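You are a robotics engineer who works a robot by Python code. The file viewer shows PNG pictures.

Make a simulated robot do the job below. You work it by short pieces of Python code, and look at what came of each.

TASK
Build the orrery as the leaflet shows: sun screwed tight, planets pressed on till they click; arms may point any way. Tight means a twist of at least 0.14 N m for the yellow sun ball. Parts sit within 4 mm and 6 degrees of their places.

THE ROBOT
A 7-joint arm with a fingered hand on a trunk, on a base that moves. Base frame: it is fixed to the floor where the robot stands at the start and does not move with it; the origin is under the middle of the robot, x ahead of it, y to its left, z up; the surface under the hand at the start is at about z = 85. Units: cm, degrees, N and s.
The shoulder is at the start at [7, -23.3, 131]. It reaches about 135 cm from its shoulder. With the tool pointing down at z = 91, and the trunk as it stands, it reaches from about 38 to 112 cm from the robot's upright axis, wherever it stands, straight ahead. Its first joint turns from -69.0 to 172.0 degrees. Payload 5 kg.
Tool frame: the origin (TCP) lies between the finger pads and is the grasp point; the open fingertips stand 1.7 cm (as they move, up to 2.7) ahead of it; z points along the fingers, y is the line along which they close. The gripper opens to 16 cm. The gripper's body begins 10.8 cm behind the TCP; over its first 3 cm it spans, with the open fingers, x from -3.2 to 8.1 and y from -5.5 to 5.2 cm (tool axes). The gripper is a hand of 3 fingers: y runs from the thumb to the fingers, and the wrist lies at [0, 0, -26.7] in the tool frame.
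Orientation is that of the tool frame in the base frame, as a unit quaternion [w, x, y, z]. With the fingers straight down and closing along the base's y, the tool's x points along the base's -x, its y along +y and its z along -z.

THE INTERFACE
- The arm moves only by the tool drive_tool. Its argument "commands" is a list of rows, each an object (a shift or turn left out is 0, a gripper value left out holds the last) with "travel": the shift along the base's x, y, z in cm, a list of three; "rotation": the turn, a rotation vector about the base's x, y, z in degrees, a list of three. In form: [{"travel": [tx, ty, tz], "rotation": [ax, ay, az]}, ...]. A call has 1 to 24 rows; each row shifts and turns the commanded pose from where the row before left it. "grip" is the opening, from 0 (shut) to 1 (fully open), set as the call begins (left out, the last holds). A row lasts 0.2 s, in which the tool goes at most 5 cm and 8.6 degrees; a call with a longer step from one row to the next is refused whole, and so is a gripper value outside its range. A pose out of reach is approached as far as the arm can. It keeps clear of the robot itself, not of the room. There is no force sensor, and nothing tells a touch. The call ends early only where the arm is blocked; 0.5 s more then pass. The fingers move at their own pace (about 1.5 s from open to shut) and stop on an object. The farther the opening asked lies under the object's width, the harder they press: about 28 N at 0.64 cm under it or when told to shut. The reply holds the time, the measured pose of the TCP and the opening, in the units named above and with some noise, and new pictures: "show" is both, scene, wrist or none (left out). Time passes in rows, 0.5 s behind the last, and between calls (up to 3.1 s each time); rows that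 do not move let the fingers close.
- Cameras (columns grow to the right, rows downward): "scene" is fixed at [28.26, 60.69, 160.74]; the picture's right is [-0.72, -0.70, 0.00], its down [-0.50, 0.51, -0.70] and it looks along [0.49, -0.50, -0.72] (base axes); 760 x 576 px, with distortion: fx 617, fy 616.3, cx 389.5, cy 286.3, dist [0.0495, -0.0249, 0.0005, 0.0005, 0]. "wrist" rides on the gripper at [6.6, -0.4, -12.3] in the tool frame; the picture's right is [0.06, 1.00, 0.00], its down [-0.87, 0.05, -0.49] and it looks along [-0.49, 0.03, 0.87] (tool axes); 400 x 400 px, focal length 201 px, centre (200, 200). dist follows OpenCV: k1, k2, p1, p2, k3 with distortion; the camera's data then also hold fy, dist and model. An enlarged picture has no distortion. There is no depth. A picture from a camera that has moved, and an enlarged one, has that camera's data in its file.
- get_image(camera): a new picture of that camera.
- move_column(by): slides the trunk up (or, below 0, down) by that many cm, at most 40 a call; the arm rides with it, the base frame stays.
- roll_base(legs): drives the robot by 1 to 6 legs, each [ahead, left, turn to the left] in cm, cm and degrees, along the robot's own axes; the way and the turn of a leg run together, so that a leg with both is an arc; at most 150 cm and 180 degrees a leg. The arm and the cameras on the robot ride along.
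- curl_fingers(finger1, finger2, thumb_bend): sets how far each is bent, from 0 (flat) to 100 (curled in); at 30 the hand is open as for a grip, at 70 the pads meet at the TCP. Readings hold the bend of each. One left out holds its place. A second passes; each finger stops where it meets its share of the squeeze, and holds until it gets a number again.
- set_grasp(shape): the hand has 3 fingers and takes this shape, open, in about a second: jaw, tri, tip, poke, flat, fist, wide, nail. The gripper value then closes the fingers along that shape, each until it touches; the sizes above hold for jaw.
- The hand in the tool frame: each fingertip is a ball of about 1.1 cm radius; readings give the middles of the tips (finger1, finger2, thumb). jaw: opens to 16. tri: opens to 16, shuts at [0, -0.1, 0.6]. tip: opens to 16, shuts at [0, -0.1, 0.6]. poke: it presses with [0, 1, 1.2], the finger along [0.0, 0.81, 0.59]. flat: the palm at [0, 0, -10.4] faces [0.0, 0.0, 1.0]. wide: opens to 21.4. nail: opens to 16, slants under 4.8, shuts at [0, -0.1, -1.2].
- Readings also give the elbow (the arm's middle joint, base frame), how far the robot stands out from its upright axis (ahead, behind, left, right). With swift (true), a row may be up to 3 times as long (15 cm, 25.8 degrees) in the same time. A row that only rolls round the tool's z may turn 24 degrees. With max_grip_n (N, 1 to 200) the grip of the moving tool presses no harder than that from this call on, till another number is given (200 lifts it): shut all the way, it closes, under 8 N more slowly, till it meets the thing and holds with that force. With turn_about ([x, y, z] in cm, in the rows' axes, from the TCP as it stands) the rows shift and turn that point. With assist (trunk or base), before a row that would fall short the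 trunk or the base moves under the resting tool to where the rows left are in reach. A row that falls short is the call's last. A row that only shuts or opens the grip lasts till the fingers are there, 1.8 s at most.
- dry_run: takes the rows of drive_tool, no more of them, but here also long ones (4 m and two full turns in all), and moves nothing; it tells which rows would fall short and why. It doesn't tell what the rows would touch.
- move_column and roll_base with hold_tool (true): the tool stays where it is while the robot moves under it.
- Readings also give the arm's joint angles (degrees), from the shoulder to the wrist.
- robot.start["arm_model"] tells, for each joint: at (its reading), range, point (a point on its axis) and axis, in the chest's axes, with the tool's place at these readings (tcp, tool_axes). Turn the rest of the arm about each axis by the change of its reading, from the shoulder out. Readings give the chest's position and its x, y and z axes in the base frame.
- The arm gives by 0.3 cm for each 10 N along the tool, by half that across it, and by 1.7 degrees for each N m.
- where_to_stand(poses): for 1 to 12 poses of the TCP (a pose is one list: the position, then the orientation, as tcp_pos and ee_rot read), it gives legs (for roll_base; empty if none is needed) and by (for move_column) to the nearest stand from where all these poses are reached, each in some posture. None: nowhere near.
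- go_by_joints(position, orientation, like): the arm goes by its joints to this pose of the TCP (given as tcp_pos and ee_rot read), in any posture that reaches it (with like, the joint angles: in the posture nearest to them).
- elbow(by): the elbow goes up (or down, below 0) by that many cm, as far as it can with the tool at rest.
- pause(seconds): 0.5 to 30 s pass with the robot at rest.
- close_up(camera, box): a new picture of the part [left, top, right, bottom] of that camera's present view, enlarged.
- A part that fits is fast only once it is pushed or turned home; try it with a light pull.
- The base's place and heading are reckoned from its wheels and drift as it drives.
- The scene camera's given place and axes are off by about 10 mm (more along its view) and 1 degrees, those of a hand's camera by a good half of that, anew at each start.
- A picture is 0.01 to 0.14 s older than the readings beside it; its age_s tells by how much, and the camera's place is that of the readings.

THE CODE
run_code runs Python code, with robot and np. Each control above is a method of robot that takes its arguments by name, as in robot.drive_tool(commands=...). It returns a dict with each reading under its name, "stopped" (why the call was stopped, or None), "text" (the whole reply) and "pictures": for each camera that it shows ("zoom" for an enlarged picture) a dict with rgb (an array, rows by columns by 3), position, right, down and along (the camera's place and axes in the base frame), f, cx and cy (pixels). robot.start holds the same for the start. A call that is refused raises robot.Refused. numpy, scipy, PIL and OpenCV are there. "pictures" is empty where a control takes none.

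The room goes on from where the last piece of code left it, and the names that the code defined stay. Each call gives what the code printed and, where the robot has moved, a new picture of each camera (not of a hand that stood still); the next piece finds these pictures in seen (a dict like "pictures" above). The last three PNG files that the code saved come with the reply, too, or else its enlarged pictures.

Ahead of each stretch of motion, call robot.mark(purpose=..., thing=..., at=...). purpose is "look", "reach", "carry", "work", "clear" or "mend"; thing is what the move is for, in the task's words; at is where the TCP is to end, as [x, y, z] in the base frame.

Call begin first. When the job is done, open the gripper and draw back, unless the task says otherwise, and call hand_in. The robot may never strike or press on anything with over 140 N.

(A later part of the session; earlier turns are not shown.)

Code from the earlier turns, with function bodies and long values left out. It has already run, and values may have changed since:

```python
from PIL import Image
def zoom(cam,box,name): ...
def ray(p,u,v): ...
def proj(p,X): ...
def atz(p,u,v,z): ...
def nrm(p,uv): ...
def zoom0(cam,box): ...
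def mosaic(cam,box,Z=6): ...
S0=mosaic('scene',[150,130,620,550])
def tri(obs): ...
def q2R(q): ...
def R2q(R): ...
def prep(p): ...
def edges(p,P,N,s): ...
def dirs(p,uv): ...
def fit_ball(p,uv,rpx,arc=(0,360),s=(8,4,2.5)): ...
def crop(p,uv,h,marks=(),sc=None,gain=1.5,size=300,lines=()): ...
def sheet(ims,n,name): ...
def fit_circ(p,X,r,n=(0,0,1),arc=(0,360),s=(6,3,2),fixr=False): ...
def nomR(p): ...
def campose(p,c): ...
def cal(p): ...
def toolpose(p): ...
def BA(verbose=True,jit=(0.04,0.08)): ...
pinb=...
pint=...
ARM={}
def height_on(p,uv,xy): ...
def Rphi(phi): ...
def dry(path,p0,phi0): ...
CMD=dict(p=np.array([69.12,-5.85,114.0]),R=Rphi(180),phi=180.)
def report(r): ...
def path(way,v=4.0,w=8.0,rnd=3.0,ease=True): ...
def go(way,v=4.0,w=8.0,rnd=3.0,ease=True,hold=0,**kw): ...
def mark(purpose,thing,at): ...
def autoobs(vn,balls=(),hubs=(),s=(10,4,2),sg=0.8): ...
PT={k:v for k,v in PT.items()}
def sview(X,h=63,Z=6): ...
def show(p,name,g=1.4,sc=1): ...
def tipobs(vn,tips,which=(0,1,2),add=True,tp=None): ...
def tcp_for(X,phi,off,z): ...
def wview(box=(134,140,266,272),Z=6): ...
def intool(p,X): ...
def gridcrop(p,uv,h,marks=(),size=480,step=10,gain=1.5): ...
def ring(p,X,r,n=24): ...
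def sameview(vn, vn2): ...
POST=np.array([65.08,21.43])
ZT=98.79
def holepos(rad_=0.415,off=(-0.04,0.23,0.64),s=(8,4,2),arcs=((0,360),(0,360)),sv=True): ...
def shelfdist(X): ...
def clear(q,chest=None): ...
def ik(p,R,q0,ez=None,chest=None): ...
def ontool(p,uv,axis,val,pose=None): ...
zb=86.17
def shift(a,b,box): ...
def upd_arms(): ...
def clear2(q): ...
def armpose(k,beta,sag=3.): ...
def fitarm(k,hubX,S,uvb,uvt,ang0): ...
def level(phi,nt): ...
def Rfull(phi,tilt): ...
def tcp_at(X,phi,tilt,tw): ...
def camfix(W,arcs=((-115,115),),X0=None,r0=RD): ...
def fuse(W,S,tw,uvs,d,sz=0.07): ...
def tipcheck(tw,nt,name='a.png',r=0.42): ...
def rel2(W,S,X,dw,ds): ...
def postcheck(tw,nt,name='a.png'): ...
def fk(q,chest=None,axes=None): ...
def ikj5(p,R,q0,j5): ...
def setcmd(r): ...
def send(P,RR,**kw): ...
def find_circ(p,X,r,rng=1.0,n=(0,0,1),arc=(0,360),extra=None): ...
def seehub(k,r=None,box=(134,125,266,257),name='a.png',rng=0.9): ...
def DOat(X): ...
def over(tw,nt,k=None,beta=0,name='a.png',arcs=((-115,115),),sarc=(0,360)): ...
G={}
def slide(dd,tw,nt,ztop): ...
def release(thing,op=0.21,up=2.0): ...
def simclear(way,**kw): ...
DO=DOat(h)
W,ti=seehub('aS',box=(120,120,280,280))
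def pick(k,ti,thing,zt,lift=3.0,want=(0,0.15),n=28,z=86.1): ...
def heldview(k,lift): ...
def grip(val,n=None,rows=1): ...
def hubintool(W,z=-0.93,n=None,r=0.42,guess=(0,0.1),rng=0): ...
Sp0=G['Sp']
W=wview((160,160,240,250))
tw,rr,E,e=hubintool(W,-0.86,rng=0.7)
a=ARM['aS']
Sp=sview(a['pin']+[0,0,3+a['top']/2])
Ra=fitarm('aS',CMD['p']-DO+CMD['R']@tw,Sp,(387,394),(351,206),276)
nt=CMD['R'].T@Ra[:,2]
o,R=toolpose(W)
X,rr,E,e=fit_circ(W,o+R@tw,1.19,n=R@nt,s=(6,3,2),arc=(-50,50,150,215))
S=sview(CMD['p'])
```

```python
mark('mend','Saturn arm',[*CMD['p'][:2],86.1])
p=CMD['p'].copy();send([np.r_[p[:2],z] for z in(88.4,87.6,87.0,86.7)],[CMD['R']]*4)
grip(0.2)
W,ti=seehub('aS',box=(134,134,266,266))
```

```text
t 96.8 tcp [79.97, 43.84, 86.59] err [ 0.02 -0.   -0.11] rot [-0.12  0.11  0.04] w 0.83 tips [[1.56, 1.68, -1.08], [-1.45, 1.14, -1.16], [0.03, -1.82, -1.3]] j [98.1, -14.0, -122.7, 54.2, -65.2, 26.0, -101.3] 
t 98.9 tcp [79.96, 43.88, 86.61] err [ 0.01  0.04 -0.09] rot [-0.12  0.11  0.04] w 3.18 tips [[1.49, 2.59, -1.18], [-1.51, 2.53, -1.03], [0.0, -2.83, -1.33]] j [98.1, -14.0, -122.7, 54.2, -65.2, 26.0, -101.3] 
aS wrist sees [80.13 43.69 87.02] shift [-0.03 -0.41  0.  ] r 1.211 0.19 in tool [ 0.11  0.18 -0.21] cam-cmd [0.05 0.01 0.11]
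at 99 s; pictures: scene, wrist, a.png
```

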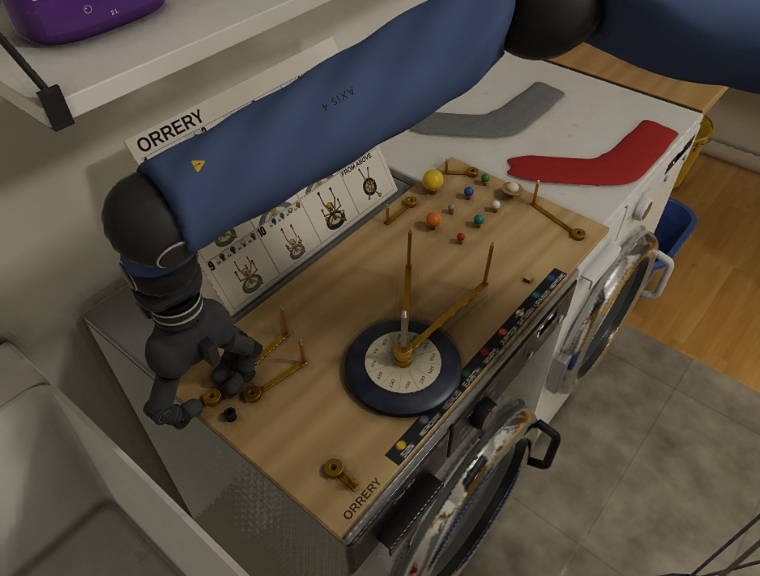

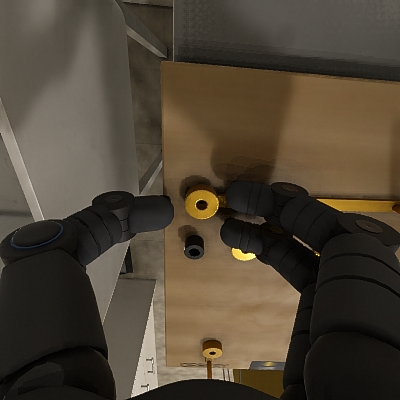

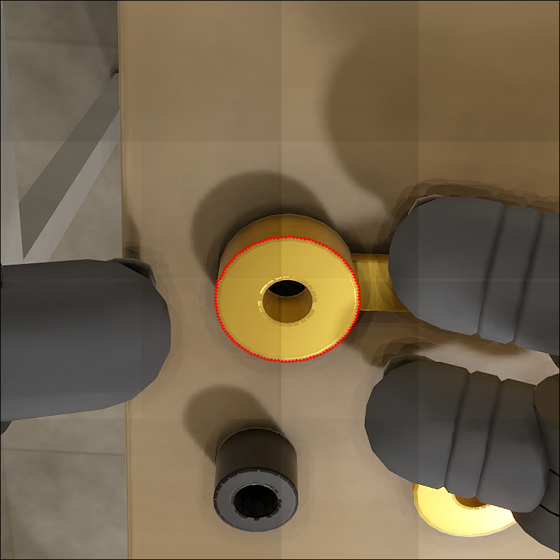

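```python
def shut(n,expect):
    r=grip(0,n,rows=5)
    for i in range(3):
        if r['grip_width']<expect: break
        r=grip(0,n,rows=3)
    return r
def pick(k,ti,thing,zt,lift=3.0,want=(0,0.15),n=28,z=86.1):
    t=CMD['p']+CMD['R']@[ti[0]-want[0],ti[1]-want[1],0];t[2]=z;dz=CMD['p'][2]-z
    send([t+[0,0,x] for x in(1.0,0.4,0) if x<dz],[CMD['R']]*3)
    r=shut(n,1.4)
    if not 0.9<r['grip_width']<1.4: raise RuntimeError('grip')
    mark('carry',thing,[*POST,zt])
    p=CMD['p'].copy();send([p+[0,0,lift*f] for f in(0.13,0.4,0.75,1)],[CMD['R']]*4)
    return heldview(k,lift)
def heldview(k,lift):
    W=wview((160,160,240,250));tw,rr,E,e=hubintool(W,-0.86,guess=(0.0,0.12),rng=0.6);print('hole',tw,rr,e)
    o,R=toolpose(W);X,r2,E2,e2=fit_circ(W,o+R@tw,1.19,s=(5,3,2),arc=(-50,50,150,215));print('outer r',r2,e2)
    a=ARM[k];b=a['pin']+[0,0,lift];m=b+[0,0,a['top']/2];Sp=sview(m);G['Sp']=Sp
    A=gridcrop(Sp,proj(Sp,m)[0],160,[proj(Sp,b),proj(Sp,b+[0,0,a['top']-0.3])],size=480,step=20);print(proj(Sp,b),proj(Sp,b+[0,0,a['top']-0.3]))
    sheet([crop(W,(240,280),220,[E,E2],size=480),A],2,'a.png');return tw,W
tw,W=pick('aS',(0.16,0.18),'Saturn arm',91.0)
```

```text
t 99.6 tcp [80.19, 43.8, 86.22] err [ 0.08 -0.03  0.12] rot [-0.12  0.11  0.04] w 3.19 tips [[1.47, 2.53, -1.2], [-1.46, 2.6, -1.19], [0.0, -2.83, -1.33]] j [97.7, -14.1, -123.0, 53.7, -65.0, 26.0, -101.6] 
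t 101.5 tcp [80.11, 43.78, 86.14] err [ 0.   -0.05  0.04] rot [-0.23  0.1   0.04] w 1.05 tips [[1.52, 1.63, -1.08], [-1.53, 1.38, -1.17], [0.05, -1.87, -1.42]] j [97.7, -14.2, -123.1, 53.6, -65.1, 26.0, -101.6] 
t 102.6 tcp [80.06, 43.94, 89.03] err [-0.05  0.11 -0.07] rot [-0.12  0.11  0.04] w 1.07 tips [[1.52, 1.63, -1.08], [-1.53, 1.38, -1.17], [-0.01, -1.81, -1.35]] j [99.7, -13.6, -122.0, 55.0, -66.1, 26.8, -101.3] 
hole [ 0.05  0.2  -0.86] 0.41753435247242726 0.36003307426974573
outer r 1.202652646359185 0.31528066429491086
[[400.63 371.09]] [[368.87 203.35]]
at 103 s; pictures: scene, wrist, a.png
```

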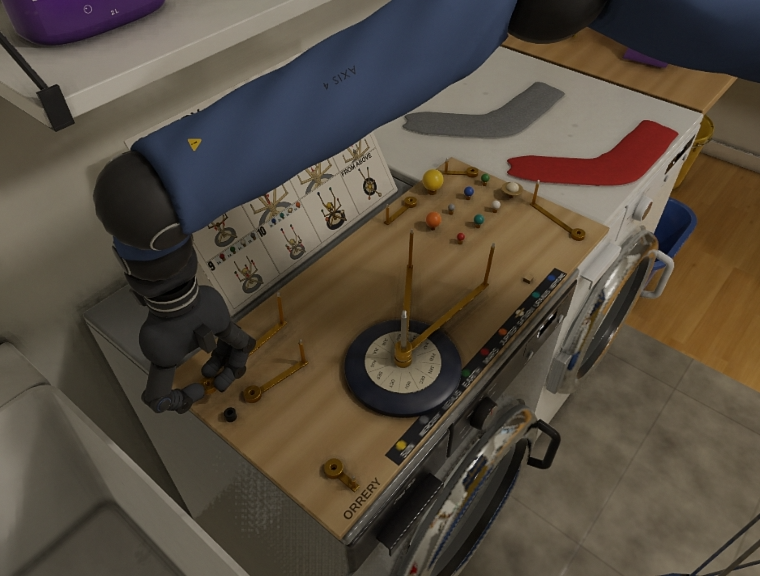

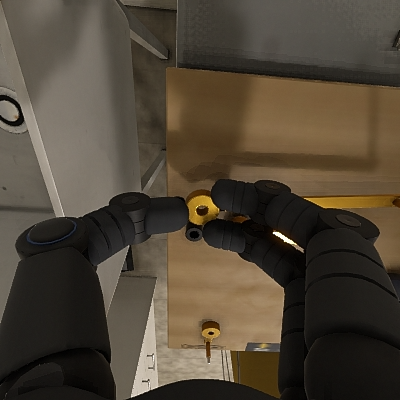

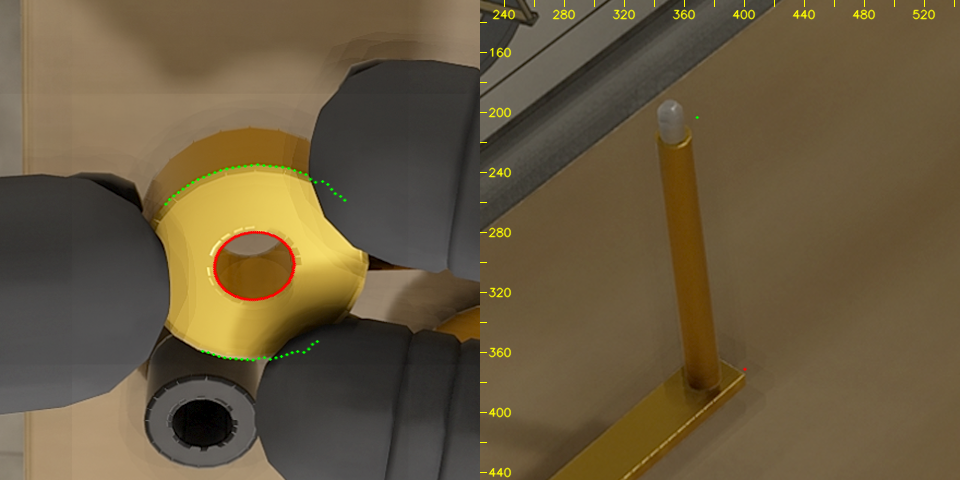

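```python
Ra=fitarm('aS',CMD['p']-DO+CMD['R']@tw,G['Sp'],(372,379),(350,194),276);nt=CMD['R'].T@Ra[:,2];print(nt.round(3))
beta=np.degrees(np.arctan2(Ra[1,0],Ra[0,0]))%360-CMD['phi'];print(beta)
DO=np.array([-0.03,-0.3,0])
ph=435;tl=level(ph,nt);t=tcp_at(np.r_[POST,100.05]+DO,ph,tl,tw)
way=[([79,43,100],372),([71,31,102],410,tl*0.6),(t+[0,0,1.6],ph,tl),(t,ph,tl)]
simclear(way,v=3.2,w=8.4,rnd=2.5)
go(way,v=3.2,w=8.4,rnd=2.5)
tw,X,W,S=over(tw,nt,'aS',beta,arcs=((-110,110),))
```

```text
yaw,sag,roll [279.19   2.64  -0.99] res [ 1.93 -3.29 -4.01  7.13]
[ 0.02  0.04 -1.  ]
-86.6082756227342
shelf room min 4.76 end 21.52 [ 119.   10. -122.  110.  -56.   15. -145.]
t 105.9 tcp [64.86, 21.05, 99.24] err [-0.03 -0.09  0.06] rot [-0.04  0.2   0.05] w 1.01 tips [[1.52, 1.63, -1.08], [-1.49, 1.34, -1.2], [-0.01, -1.81, -1.35]] j [119.1, 10.3, -121.9, 110.3, -56.7, 15.6, -144.9] 
hole in tool [ 0.07  0.2  -0.86] 0.415 0.2 camfix [ 0.01  0.01 -0.04] 5.533 0.17
wrist [ 65.09  21.33 100.17] scene [ 65.07  21.34 100.17] 0.429 0.58
fused hole [ 65.09  21.32 100.14] off [ 0.01 -0.11] tool [ 0.07  0.2  -0.85] res [-0.  -0.   0.   0.3  0.1  0.4 -0.1 -0. ]
[[385.75 385.37]] [[371.93 187.05]]
at 106 s; pictures: scene, wrist, a.png, b.png
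```

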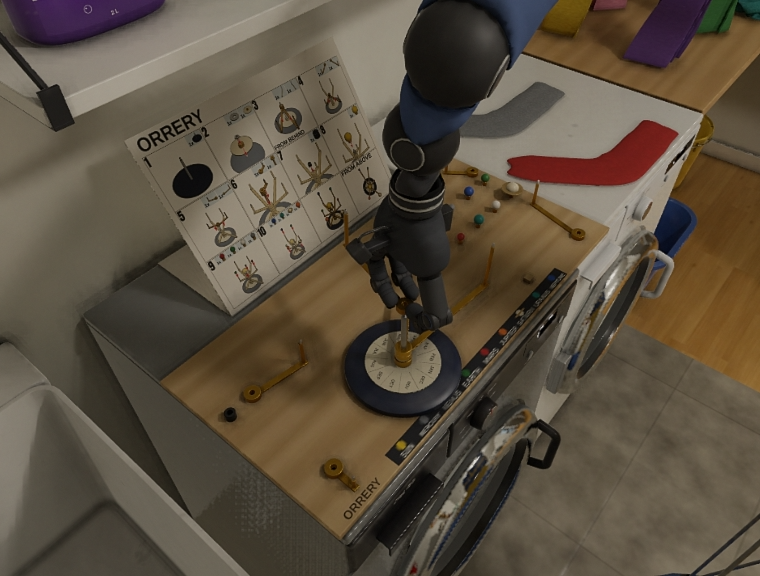

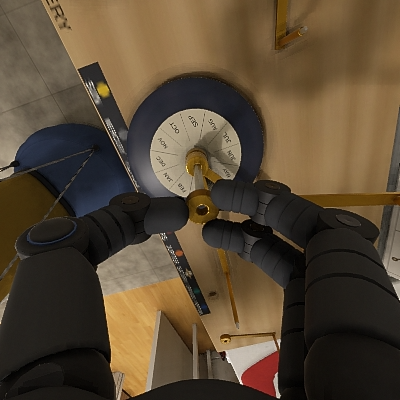

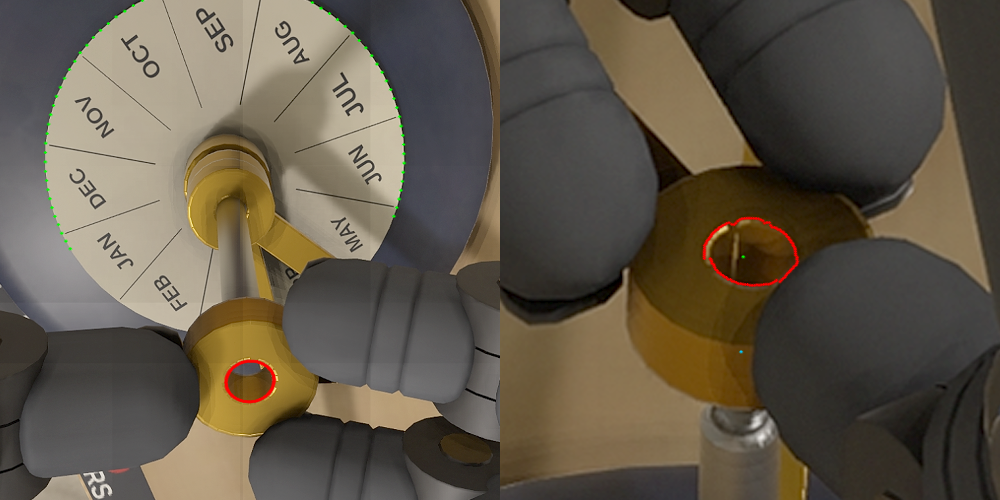

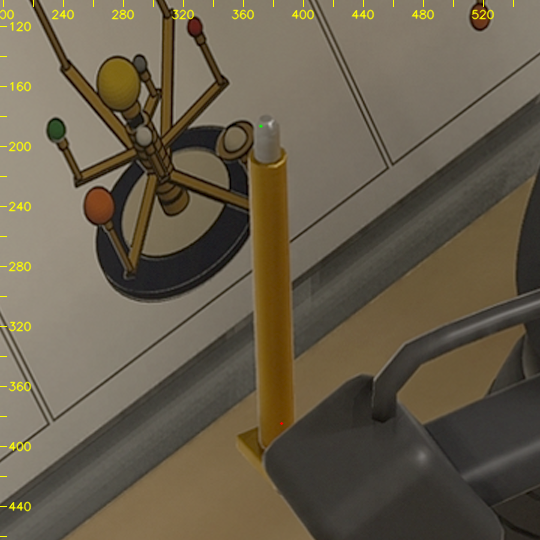

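```python
Ra=fitarm('aS',X,G['Sp'],(382,397),(375.5,182),348)
a=ARM['aS'];print(a)
ub=proj(S0,a['pin'])[0];ut=proj(S0,a['pin']+[0,0,a['top']-0.3])[0]
A=gridcrop(S0,(ub+ut)/2,120,[ub,ut],size=480,step=20)
Wf=wview((290,170,400,236));show(Wf,'b.png')
Image.fromarray(A).save('a.png')
```

```text
yaw,sag,roll [348.92   0.57   3.24] res [-1.73 -4.4   2.28  6.23]
{'hub': array([80.16, 44.1 , 87.02]), 'pin': array([81.65, 29.42, 86.47]), 'L': np.float64(14.758169554588756), 'ang': np.float64(275.82096462406736), 'top': np.float64(6.464531648499744)}
at 106 s; pictures: b.png, a.png
```

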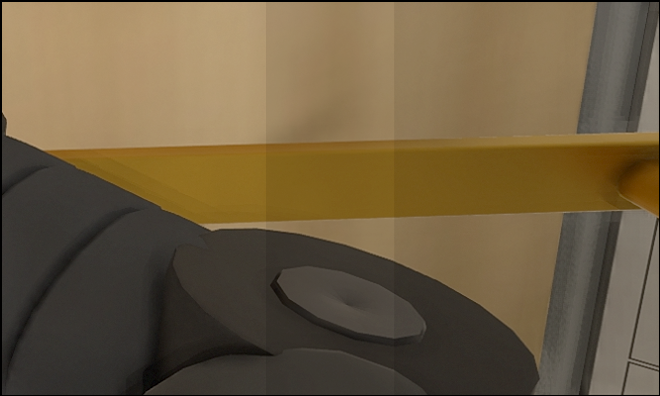

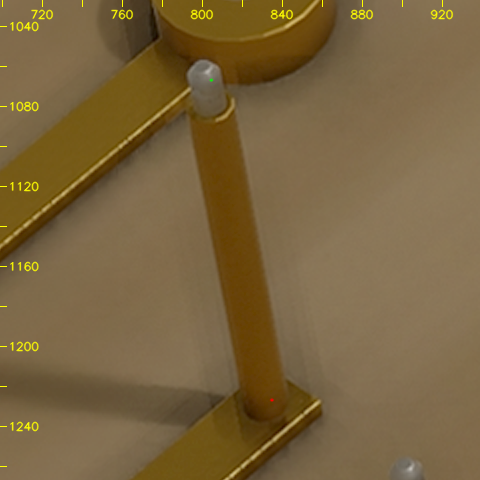

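```python
ims=[]
for k,a in ARM.items():
    ub=np.array(pinb[k])*2+1;ut=np.array(pint[k])*2+1
    ims+=[crop(S0,ub,30,[ub],size=180),crop(S0,ut,30,[ut],size=180)]
sheet(ims,8,'a.png');print(list(ARM))
```

```text
['aN', 'aS', 'aMa', 'aU', 'aMe', 'aJ', 'aE', 'aV']
at 106 s; pictures: a.png
```

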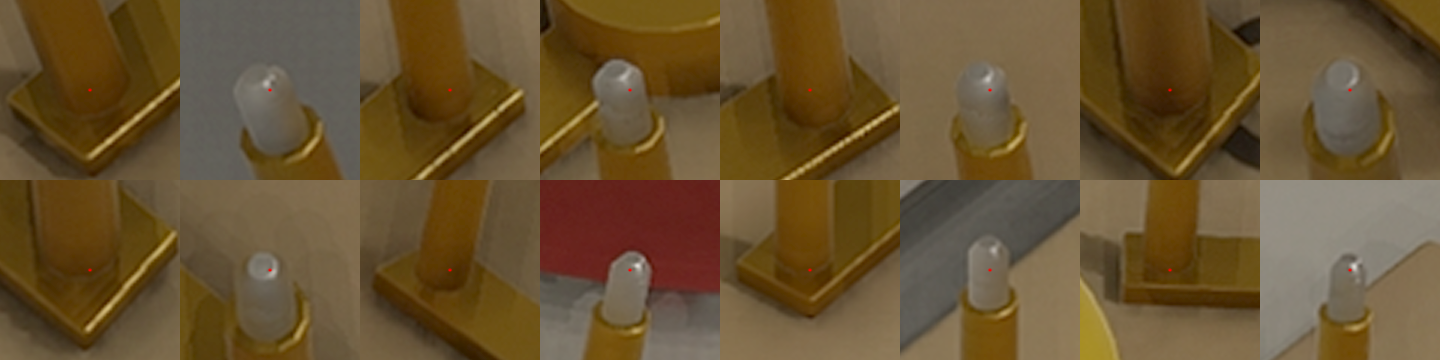

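```python
cb=dict(aN=(1.7,-.7),aS=(-3,2.7),aMa=(1,2.3),aU=(.3,-2.7),aMe=(-3.3,-6),aJ=(-3,1.3),aE=(-1.7,-4),aV=(0,-3.7))
ct=dict(aN=(-3,-5),aS=(-3.7,-7),aMa=(-2,-6),aU=(-2.3,-6),aMe=(-2.3,-1.7),aJ=(.7,-4),aE=(-.7,-9),aV=(-.3,-3.7))
for k in ARM:
    ub=np.array(pinb[k])*2+1+cb[k];ut=np.array(pint[k])*2+1+ct[k];b=atz(S0,*ub,zb+0.3);d=b-PT[k];hh=height_on(S0,ut,b[:2])
    ARM[k].update(pin=b,L=np.hypot(*d[:2]),ang=np.degrees(np.arctan2(d[1],d[0]))%360,top=hh[0]-zb);print(k,round(ARM[k]['L'],2),round(ARM[k]['ang'],1),round(ARM[k]['top'],2),round(hh[1],2))
Ra=fitarm('aS',X,G['Sp'],(382,397),(375.5,182),348);print((CMD['R'].T@Ra[:,2]).round(3),nt.round(3))
```

```text
aN 20.09 96.9 8.88 0.03
aS 14.65 275.8 6.81 0.04
aMa 8.74 265.9 5.4 0.08
aU 17.94 185.6 8.09 0.02
aMe 3.59 183.7 2.98 0.01
aJ 11.04 351.0 5.69 0.01
aE 7.05 96.9 4.45 0.01
aV 5.21 41.0 3.56 0.02
yaw,sag,roll [349.03   0.79   2.39] res [ 0.09  0.23 -0.13 -0.33]
[-0.02  0.06 -1.  ] [ 0.02  0.04 -1.  ]
at 106 s; pictures: none, as the robot has not moved
```

```python
def onto(tw,nt,X,ztop=98.88):
    tl=level(CMD['phi'],nt);hub=CMD['p']+CMD['R']@tw+np.r_[POST-X[:2],0];R=Rfull(CMD['phi'],tl);dz=X[2]-ztop
    send([hub-[0,0,dz*f]-R@tw for f in(0.1,0.55,1)],[R]*3);CMD['tilt']=tl
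    return tipcheck(tw,nt)
nt=CMD['R'].T@Ra[:,2]
tw,W,S=onto(tw,nt,X)
```

```text
t 107.4 tcp [64.93, 21.28, 97.89] err [ 0.05  0.07 -0.03] rot [-0.04  0.19  0.04] w 1.01 tips [[1.52, 1.63, -1.08], [-1.49, 1.34, -1.2], [-0.01, -1.81, -1.35]] j [118.4, 8.1, -122.8, 108.9, -57.9, 15.7, -144.8] 
hole in tool [ 0.08  0.19 -0.86] 0.419 0.1 uv [210.68 230.06] hole z 98.7586327401915 98.87536850303523
at 107 s; pictures: scene, wrist, a.png
```

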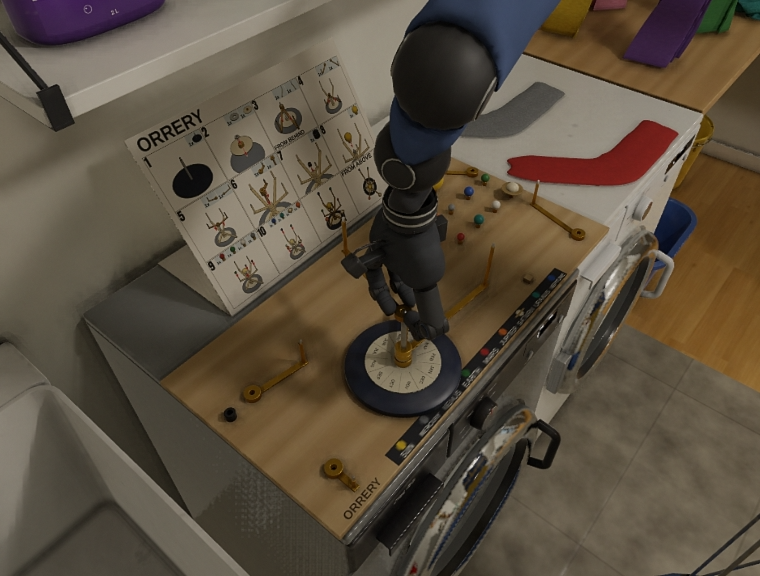

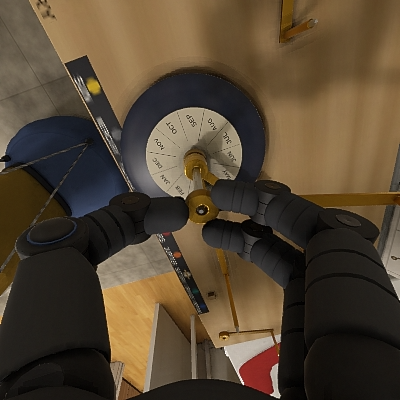

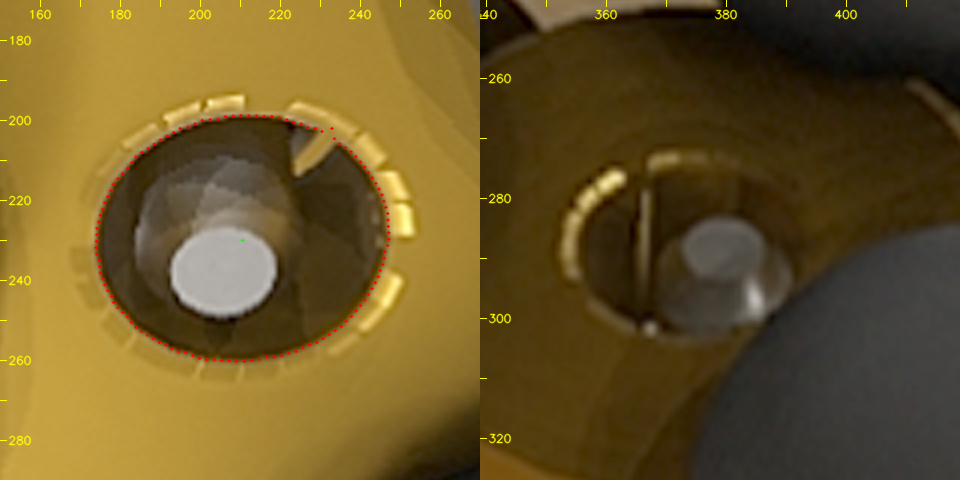

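```python
dd=rel2(W,S,np.r_[POST,ZT],(-4.7,7.9),(5.2,-0.2))
W,S=slide(dd,tw,nt,91.88)
```

```text
offset [-0.07 -0.09 -0.01] res [-0.  -0.1  0.1 -0.2]
t 108.5 tcp [64.8, 21.1, 96.68] err [-0.01 -0.02  0.06] rot [-0.04  0.19  0.04] w 1.0 tips [[1.52, 1.63, -1.08], [-1.49, 1.34, -1.2], [0.02, -1.92, -1.37]] j [117.4, 7.9, -123.2, 108.9, -57.6, 14.6, -144.7] 
hub shift px [ 1.33 -2.85] tips 0.10999999999999988
t 110.0 tcp [64.94, 21.26, 91.13] err [0.13 0.14 0.12] rot [-0.04  0.19  0.04] w 0.9 tips [[1.49, 1.4, -1.24], [-1.55, 1.1, -1.27], [0.05, -1.69, -1.43]] j [113.4, 6.7, -125.6, 107.7, -55.6, 10.7, -144.9]
at 110 s; pictures: scene, wrist, a.png
```

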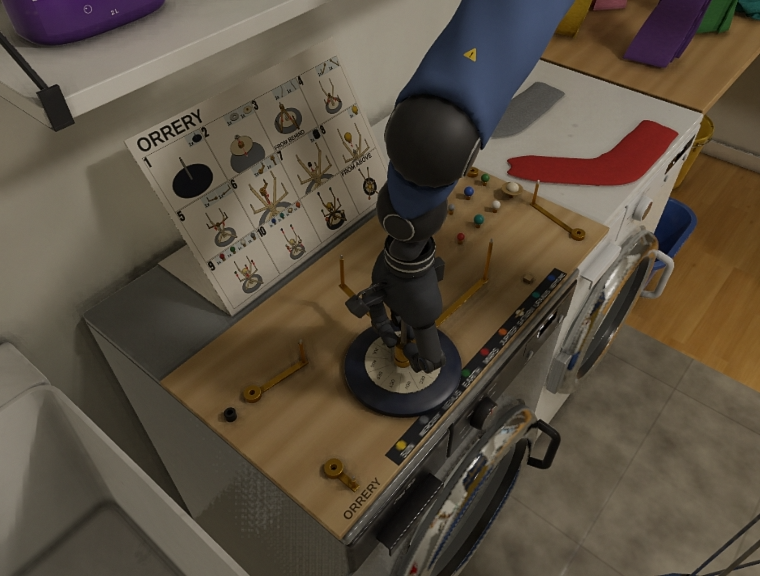

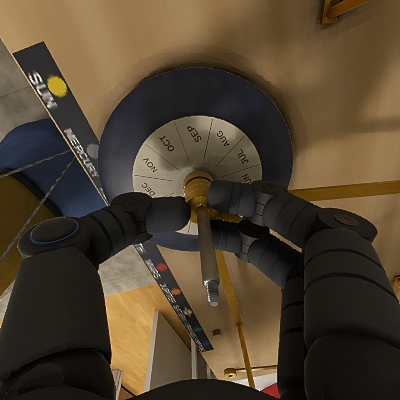

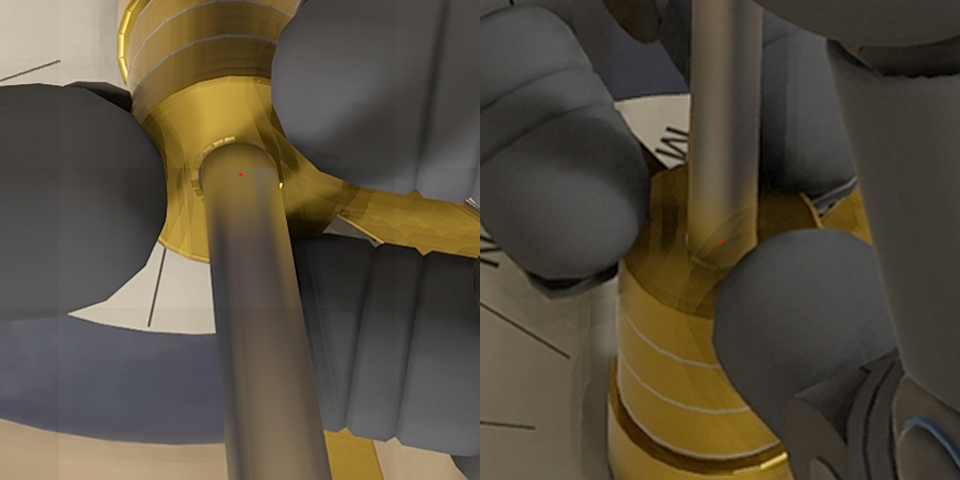

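```python
release('Saturn arm')
h=PT['aJ'];DO=DOat(h)+[0,0.15,0];phi=321;g=tcp_for(h+DO,phi,(0,0.2),87.5);p=CMD['p'].copy()
mark('reach','Jupiter arm',[g[0],g[1],86.1])
way=[([p[0],p[1],94],435,[0,0,0]),([p[0],p[1],102],425),([63.5,-10,101.5],345),([g[0],g[1],95],phi),(g,phi)]
go(way,v=4,w=8.4,rnd=2.5)
W,ti=seehub('aJ',box=(120,120,280,280))
S=sview([70,14,94],h=95);show(S,'b.png',sc=0.9)
```

```text
t 111.3 tcp [64.69, 21.17, 91.08] err [-0.12  0.05  0.07] rot [-0.04  0.19  0.04] w 3.39 tips [[1.51, 2.82, -1.19], [-1.51, 2.73, -1.18], [-0.01, -2.89, -1.33]] j [113.4, 6.6, -125.7, 107.8, -55.6, 10.5, -144.8] 
t 115.7 tcp [63.41, -21.26, 87.38] err [ 0.17  0.03 -0.12] rot [0.11 0.32 0.1 ] w 3.37 tips [[1.53, 2.68, -1.08], [-1.51, 2.73, -1.18], [-0.01, -2.89, -1.33]] j [110.0, 57.7, -127.1, 127.4, -67.8, -3.5, -62.6] 
aJ wrist sees [ 62.99 -21.39  87.02] shift [-0.06 -0.14  0.  ] r 1.205 0.33 in tool [-0.2   0.24  0.41] cam-cmd [ 0.06 -0.03 -0.06]
at 116 s; pictures: scene, wrist, a.png, b.png
```

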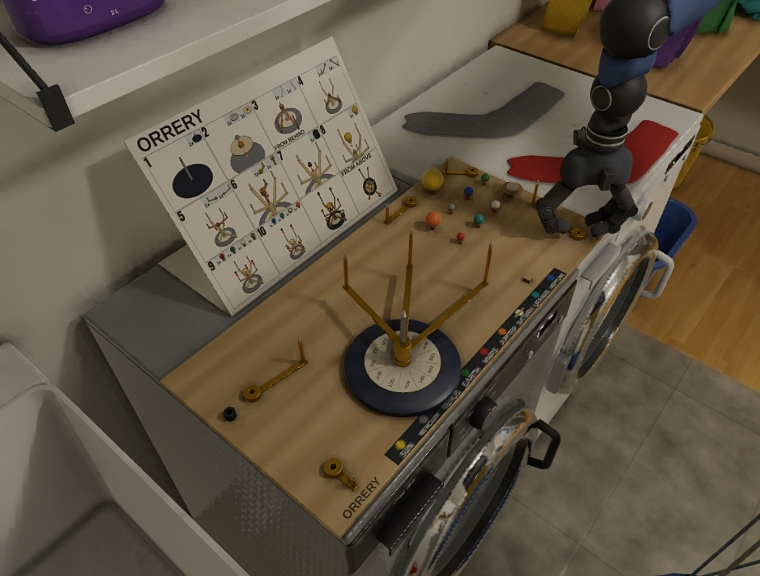

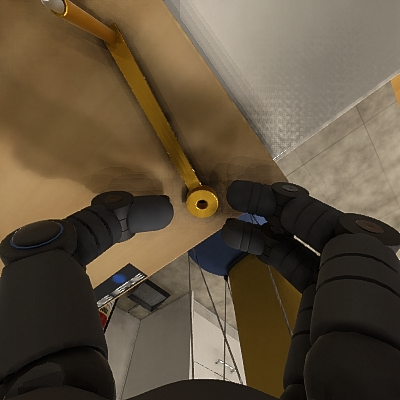

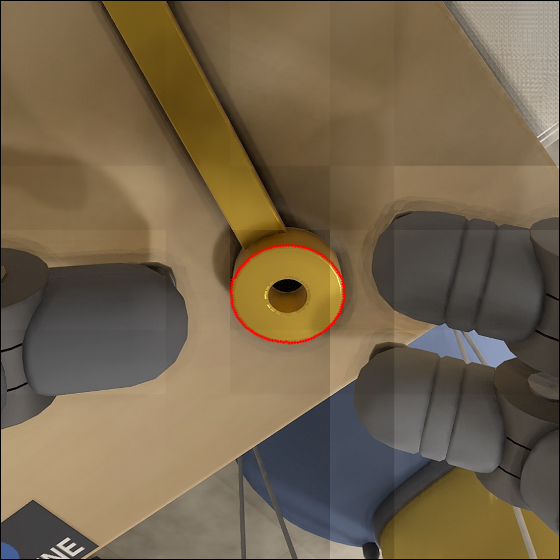

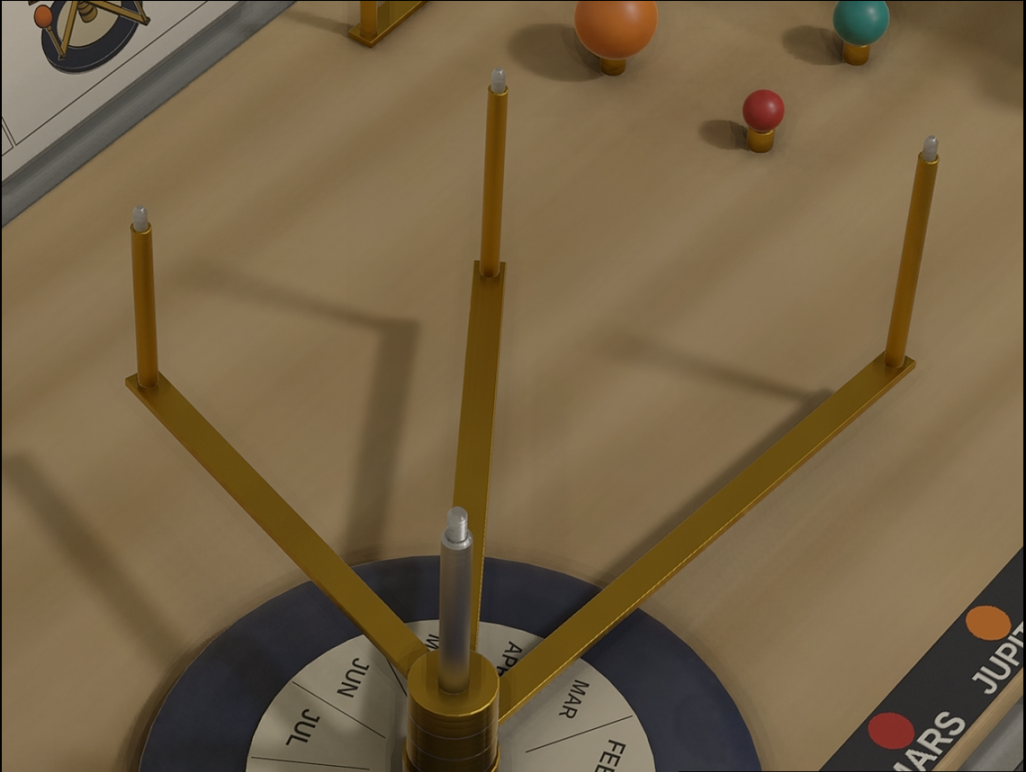

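```python
tw,W=pick('aJ',ti,'Jupiter arm',91.9,z=86.14)
```

```text
t 116.7 tcp [63.05, -21.13, 86.0] err [ 0.02  0.11 -0.14] rot [0.11 0.32 0.21] w 3.38 tips [[1.43, 2.69, -1.19], [-1.51, 2.73, -1.18], [-0.01, -2.89, -1.33]] j [108.5, 57.5, -127.2, 127.2, -67.0, -4.8, -62.7] 
t 118.2 tcp [63.1, -21.13, 86.0] err [ 0.07  0.11 -0.14] rot [0.22 0.29 0.21] w 1.14 tips [[1.54, 1.46, -1.09], [-1.52, 1.44, -1.17], [0.0, -1.9, -1.38]] j [108.6, 57.5, -127.2, 127.1, -67.0, -4.7, -62.8] 
t 119.5 tcp [63.1, -21.24, 89.01] err [ 0.07 -0.   -0.13] rot [0.18 0.18 0.1 ] w 1.04 tips [[1.54, 1.46, -1.09], [-1.52, 1.44, -1.17], [0.0, -1.9, -1.38]] j [110.9, 58.3, -125.8, 128.3, -69.5, -2.3, -62.1] 
hole [-0.09  0.13 -0.86] 0.4235030656125331 0.4654242714245611
outer r 1.2096468200400115 0.4604033349497511
[[362.13 365.93]] [[392.71 221.14]]
at 119 s; pictures: scene, wrist, a.png
```

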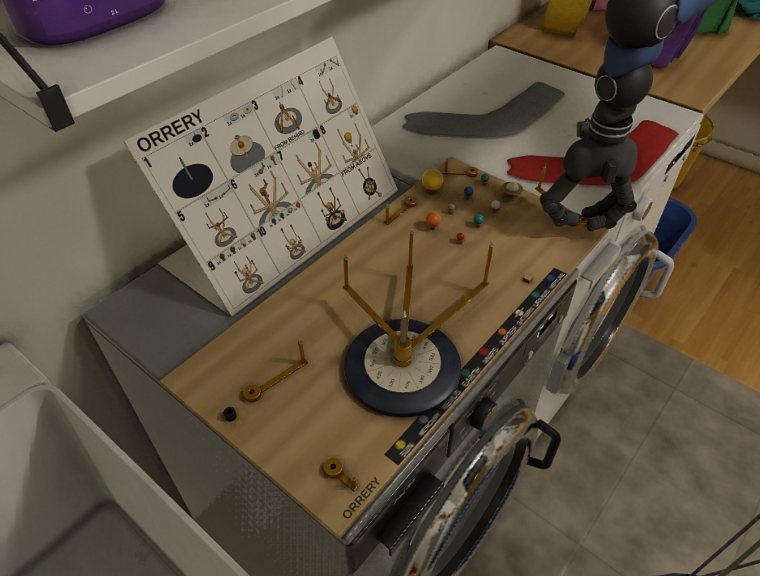

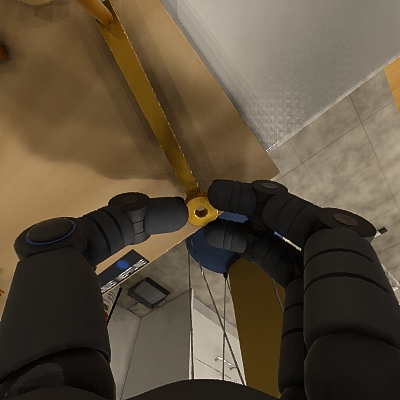

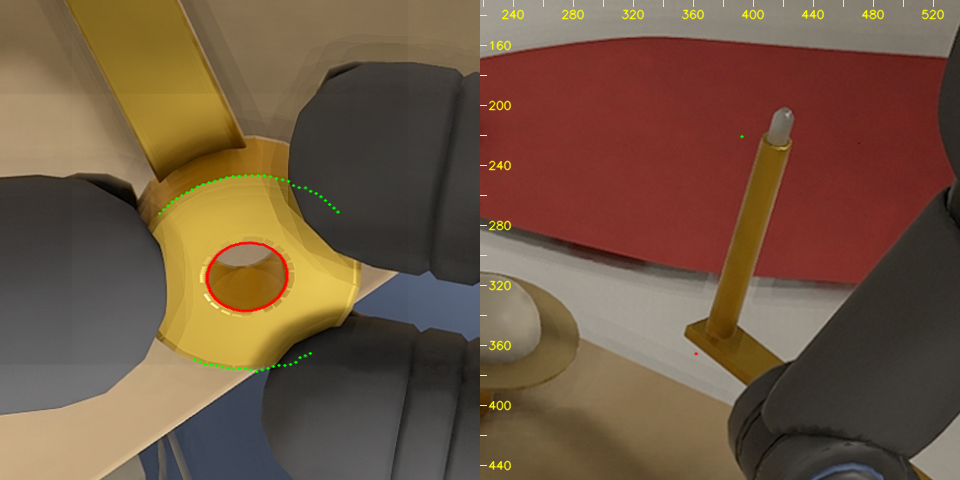

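```python
tw,rr,E,e=hubintool(W,-0.94,guess=(-0.04,0.13))
Ra=fitarm('aJ',CMD['p']+[0,0,-0.12]-np.array([0.0,-0.14,0])+CMD['R']@tw,G['Sp'],(379,351),(421,204),351);nt=CMD['R'].T@Ra[:,2];print(nt.round(3),tw)
beta=(np.degrees(np.arctan2(Ra[1,0],Ra[0,0]))-CMD['phi']+180)%360-180;print(beta)
DO=np.array([-0.03,-0.25,0])
ph=385-beta;tl=level(ph,nt);t=tcp_at(np.r_[POST,100.05]+DO,ph,tl,tw)
way=[([63.3,-18,101.5],326),([64.5,10,101.5],ph-6,tl*0.8),(t+[0,0,1.6],ph,tl),(t,ph,tl)]
go(way,v=3.8,w=8.4,rnd=3)
tw,X,W,S=over(tw,nt,'aJ',beta,arcs=((-110,110),))
```

```text
yaw,sag,roll [348.25  -2.91   2.52] res [-0.51 -1.22  0.93  2.34]
[-0.03  0.06 -1.  ] [-0.04  0.13 -0.94]
27.247680874231435
t 123.2 tcp [65.17, 21.25, 99.06] err [ 0.1  -0.   -0.04] rot [ 0.1  -0.13 -0.04] w 1.03 tips [[1.54, 1.46, -1.09], [-1.52, 1.44, -1.17], [0.0, -1.9, -1.38]] j [111.1, 11.5, -112.7, 104.7, -70.4, 17.6, -73.6] 
hole in tool [-0.01  0.1  -0.94] 0.425 0.23 camfix [-0.12 -0.06 -0.12] 5.553 0.22
wrist [ 65.13  21.33 100.08] scene [ 65.25  21.34 100.08] 0.42 0.31
fused hole [ 65.2   21.36 100.14] off [ 0.12 -0.07] tool [ 0.03  0.1  -1.02] res [ 0.7  0.8 -0.3  0.  -1.1  0.6  0.9 -0.1]
[[390.48 375.71]] [[371.66 203.21]]
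at 123 s; pictures: scene, wrist, a.png, b.png
```

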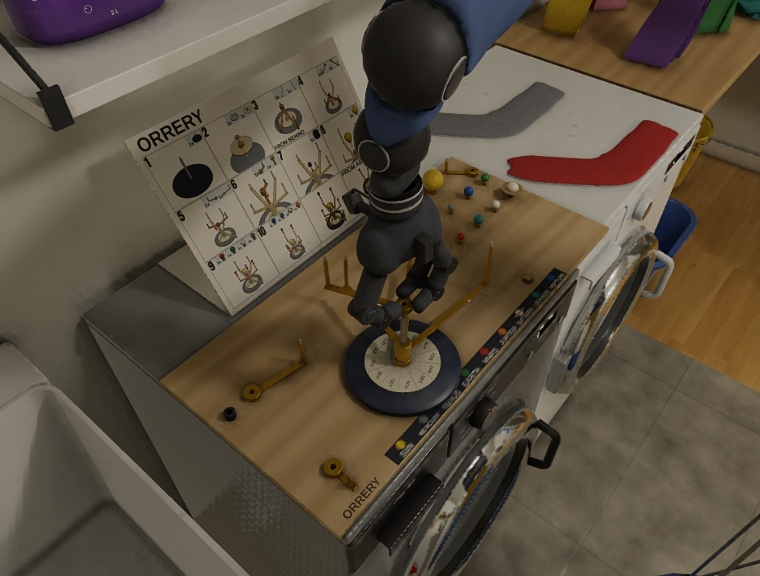

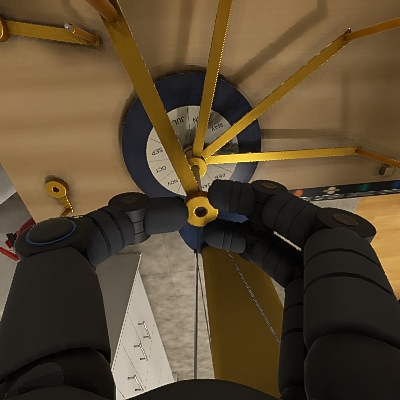

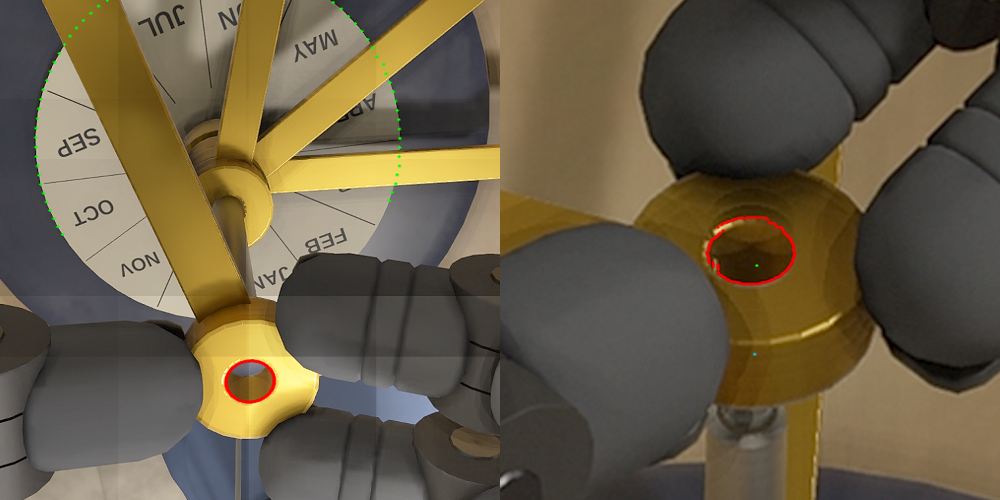

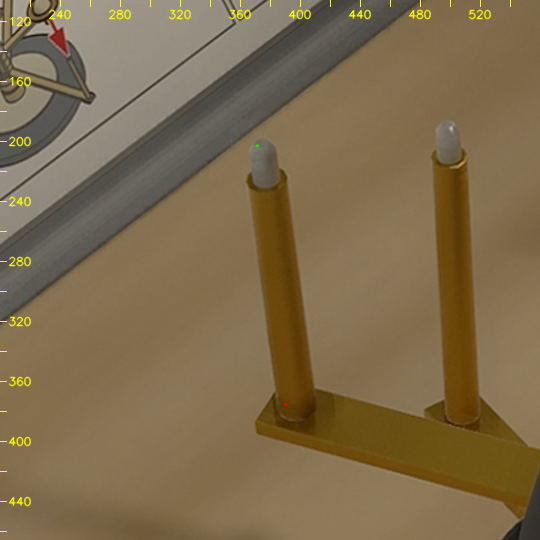

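```python
Ra=fitarm('aJ',X,G['Sp'],(396.5,376.5),(375.5,202),25);nt=CMD['R'].T@Ra[:,2];print(nt.round(3))
tw=np.array([0.02,0.1,-1.0])
tw,W,S=onto(tw,nt,X)
```

```text
yaw,sag,roll [23.63  1.44  0.84] res [ 0.28  0.18 -1.21 -0.83]
[ 0.    0.07 -1.  ]
t 124.5 tcp [64.94, 21.4, 97.82] err [-0.04  0.08 -0.02] rot [ 0.27  0.38 -0.06] w 1.03 tips [[1.54, 1.46, -1.09], [-1.52, 1.44, -1.17], [0.0, -1.9, -1.38]] j [110.4, 11.1, -113.1, 105.3, -70.0, 15.3, -72.6] 
hole in tool [ 0.02  0.1  -1.  ] 0.419 0.12 uv [202.18 240.12] hole z 98.82444217768634 98.92418416205919
at 124 s; pictures: scene, wrist, a.png
```

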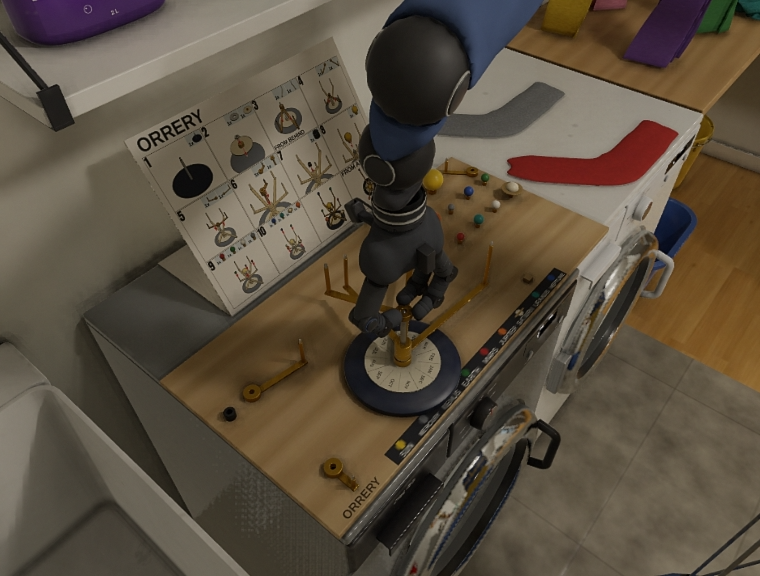

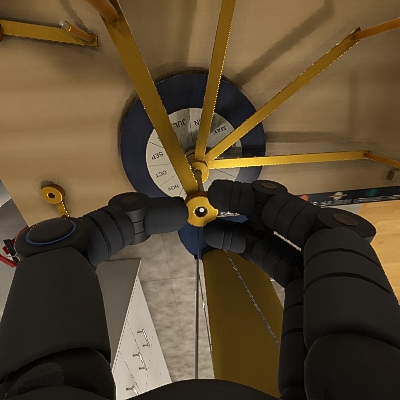

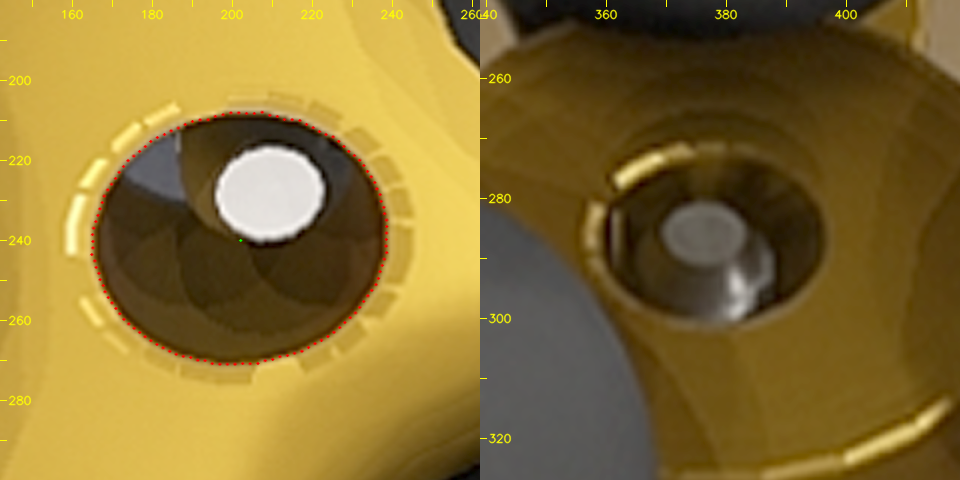

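```python
def reg(S,X,h=60):
    """shift of picture S against the start mosaic around world point X"""
    uv=proj(S,X)[0];u0=uv-[S['cx'],S['cy']]+[S0['cx'],S0['cy']];a=np.round(uv).astype(int);b=np.round(u0).astype(int)
    A=dict(rgb=S0['rgb'][b[1]-h:b[1]+h,b[0]-h:b[0]+h]);B=dict(rgb=S['rgb'][a[1]-h:a[1]+h,a[0]-h:a[0]+h])
    return shift(A,B,(0,0,2*h,2*h))+(a-uv)-(b-u0)
for X_ in([57.0,30.5,zb],PT['aMe'],[59.4,0.6,zb],PT['sun'],[92.5,31,85.5]):
    Sx=sview(X_);print(np.array(X_),reg(Sx,X_))
dd=rel2(W,S,np.r_[POST,ZT],(7.3,-11.8),(-1.8,-0.7))
W,S=slide(dd,tw,nt,92.76)
```

```text
[57.   30.5  86.17] [-3.85 -3.13]
[60.14 39.28 87.02] [-3.33 -3.06]
[59.4   0.6  86.17] [-2.7  -1.68]
[ 90.07 -12.51  89.08] [20.13 20.69]
[92.5 31.  85.5] [-0.06 -0.23]
offset [ 0.1  -0.08 -0.1 ] res [-0.8 -0.4  1.2 -0.6]
t 125.6 tcp [65.25, 21.23, 96.58] err [ 0.17 -0.01  0.04] rot [ 0.04  0.04 -0.05] w 1.08 tips [[1.54, 1.46, -1.09], [-1.52, 1.44, -1.17], [0.0, -1.9, -1.38]] j [109.5, 10.8, -113.8, 105.0, -69.8, 14.2, -72.7] 
hub shift px [-6.3   0.68] tips 0.0
t 127.1 tcp [65.04, 21.07, 91.87] err [-0.04 -0.17  0.11] rot [-0.08  0.05 -0.05] w 1.02 tips [[1.47, 1.28, -1.37], [-1.49, 1.2, -1.4], [0.08, -1.58, -1.46]] j [106.7, 10.0, -115.9, 104.1, -67.8, 11.3, -72.8]
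at 127 s; pictures: scene, wrist, a.png
```

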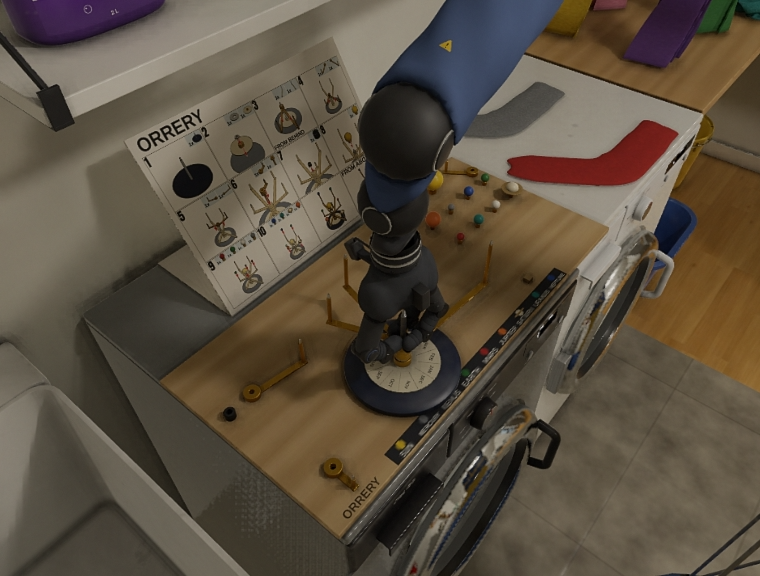

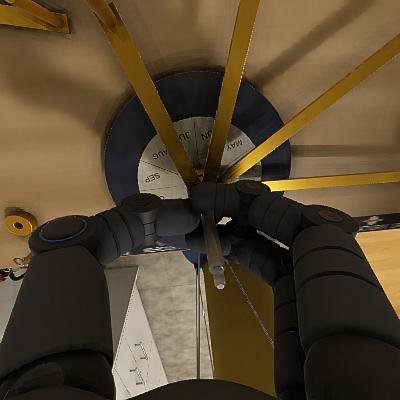

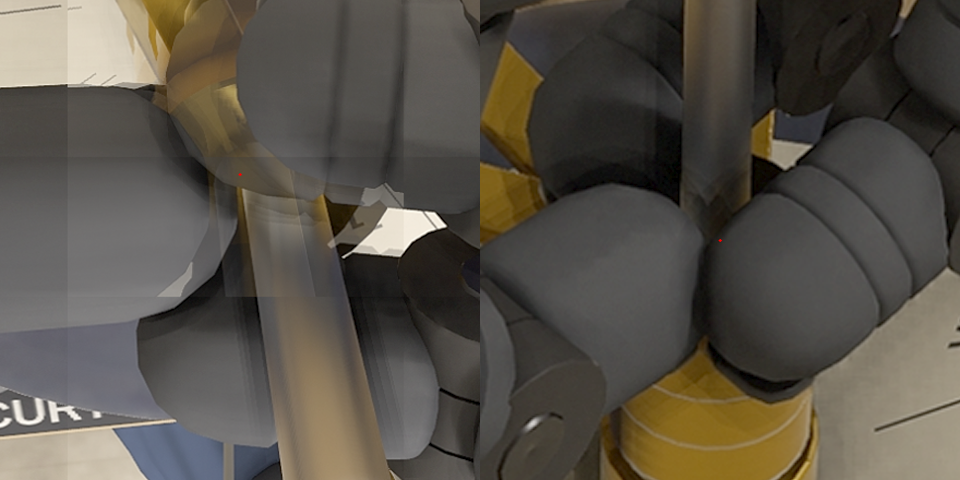

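```python
release('Jupiter arm')
W,S=postcheck(tw,nt,'b.png');S=sview([*POST,92]);show(S,'a.png',g=1.7)
```

```text
t 129.0 tcp [65.22, 21.19, 91.8] err [ 0.14 -0.05  0.04] rot [ 0.04  0.04 -0.05] w 3.47 tips [[1.55, 2.82, -1.21], [-1.45, 2.69, -1.22], [0.03, -2.92, -1.29]] j [106.7, 10.1, -115.9, 104.2, -67.7, 11.1, -72.7]
at 129 s; pictures: scene, wrist, b.png, a.png
```

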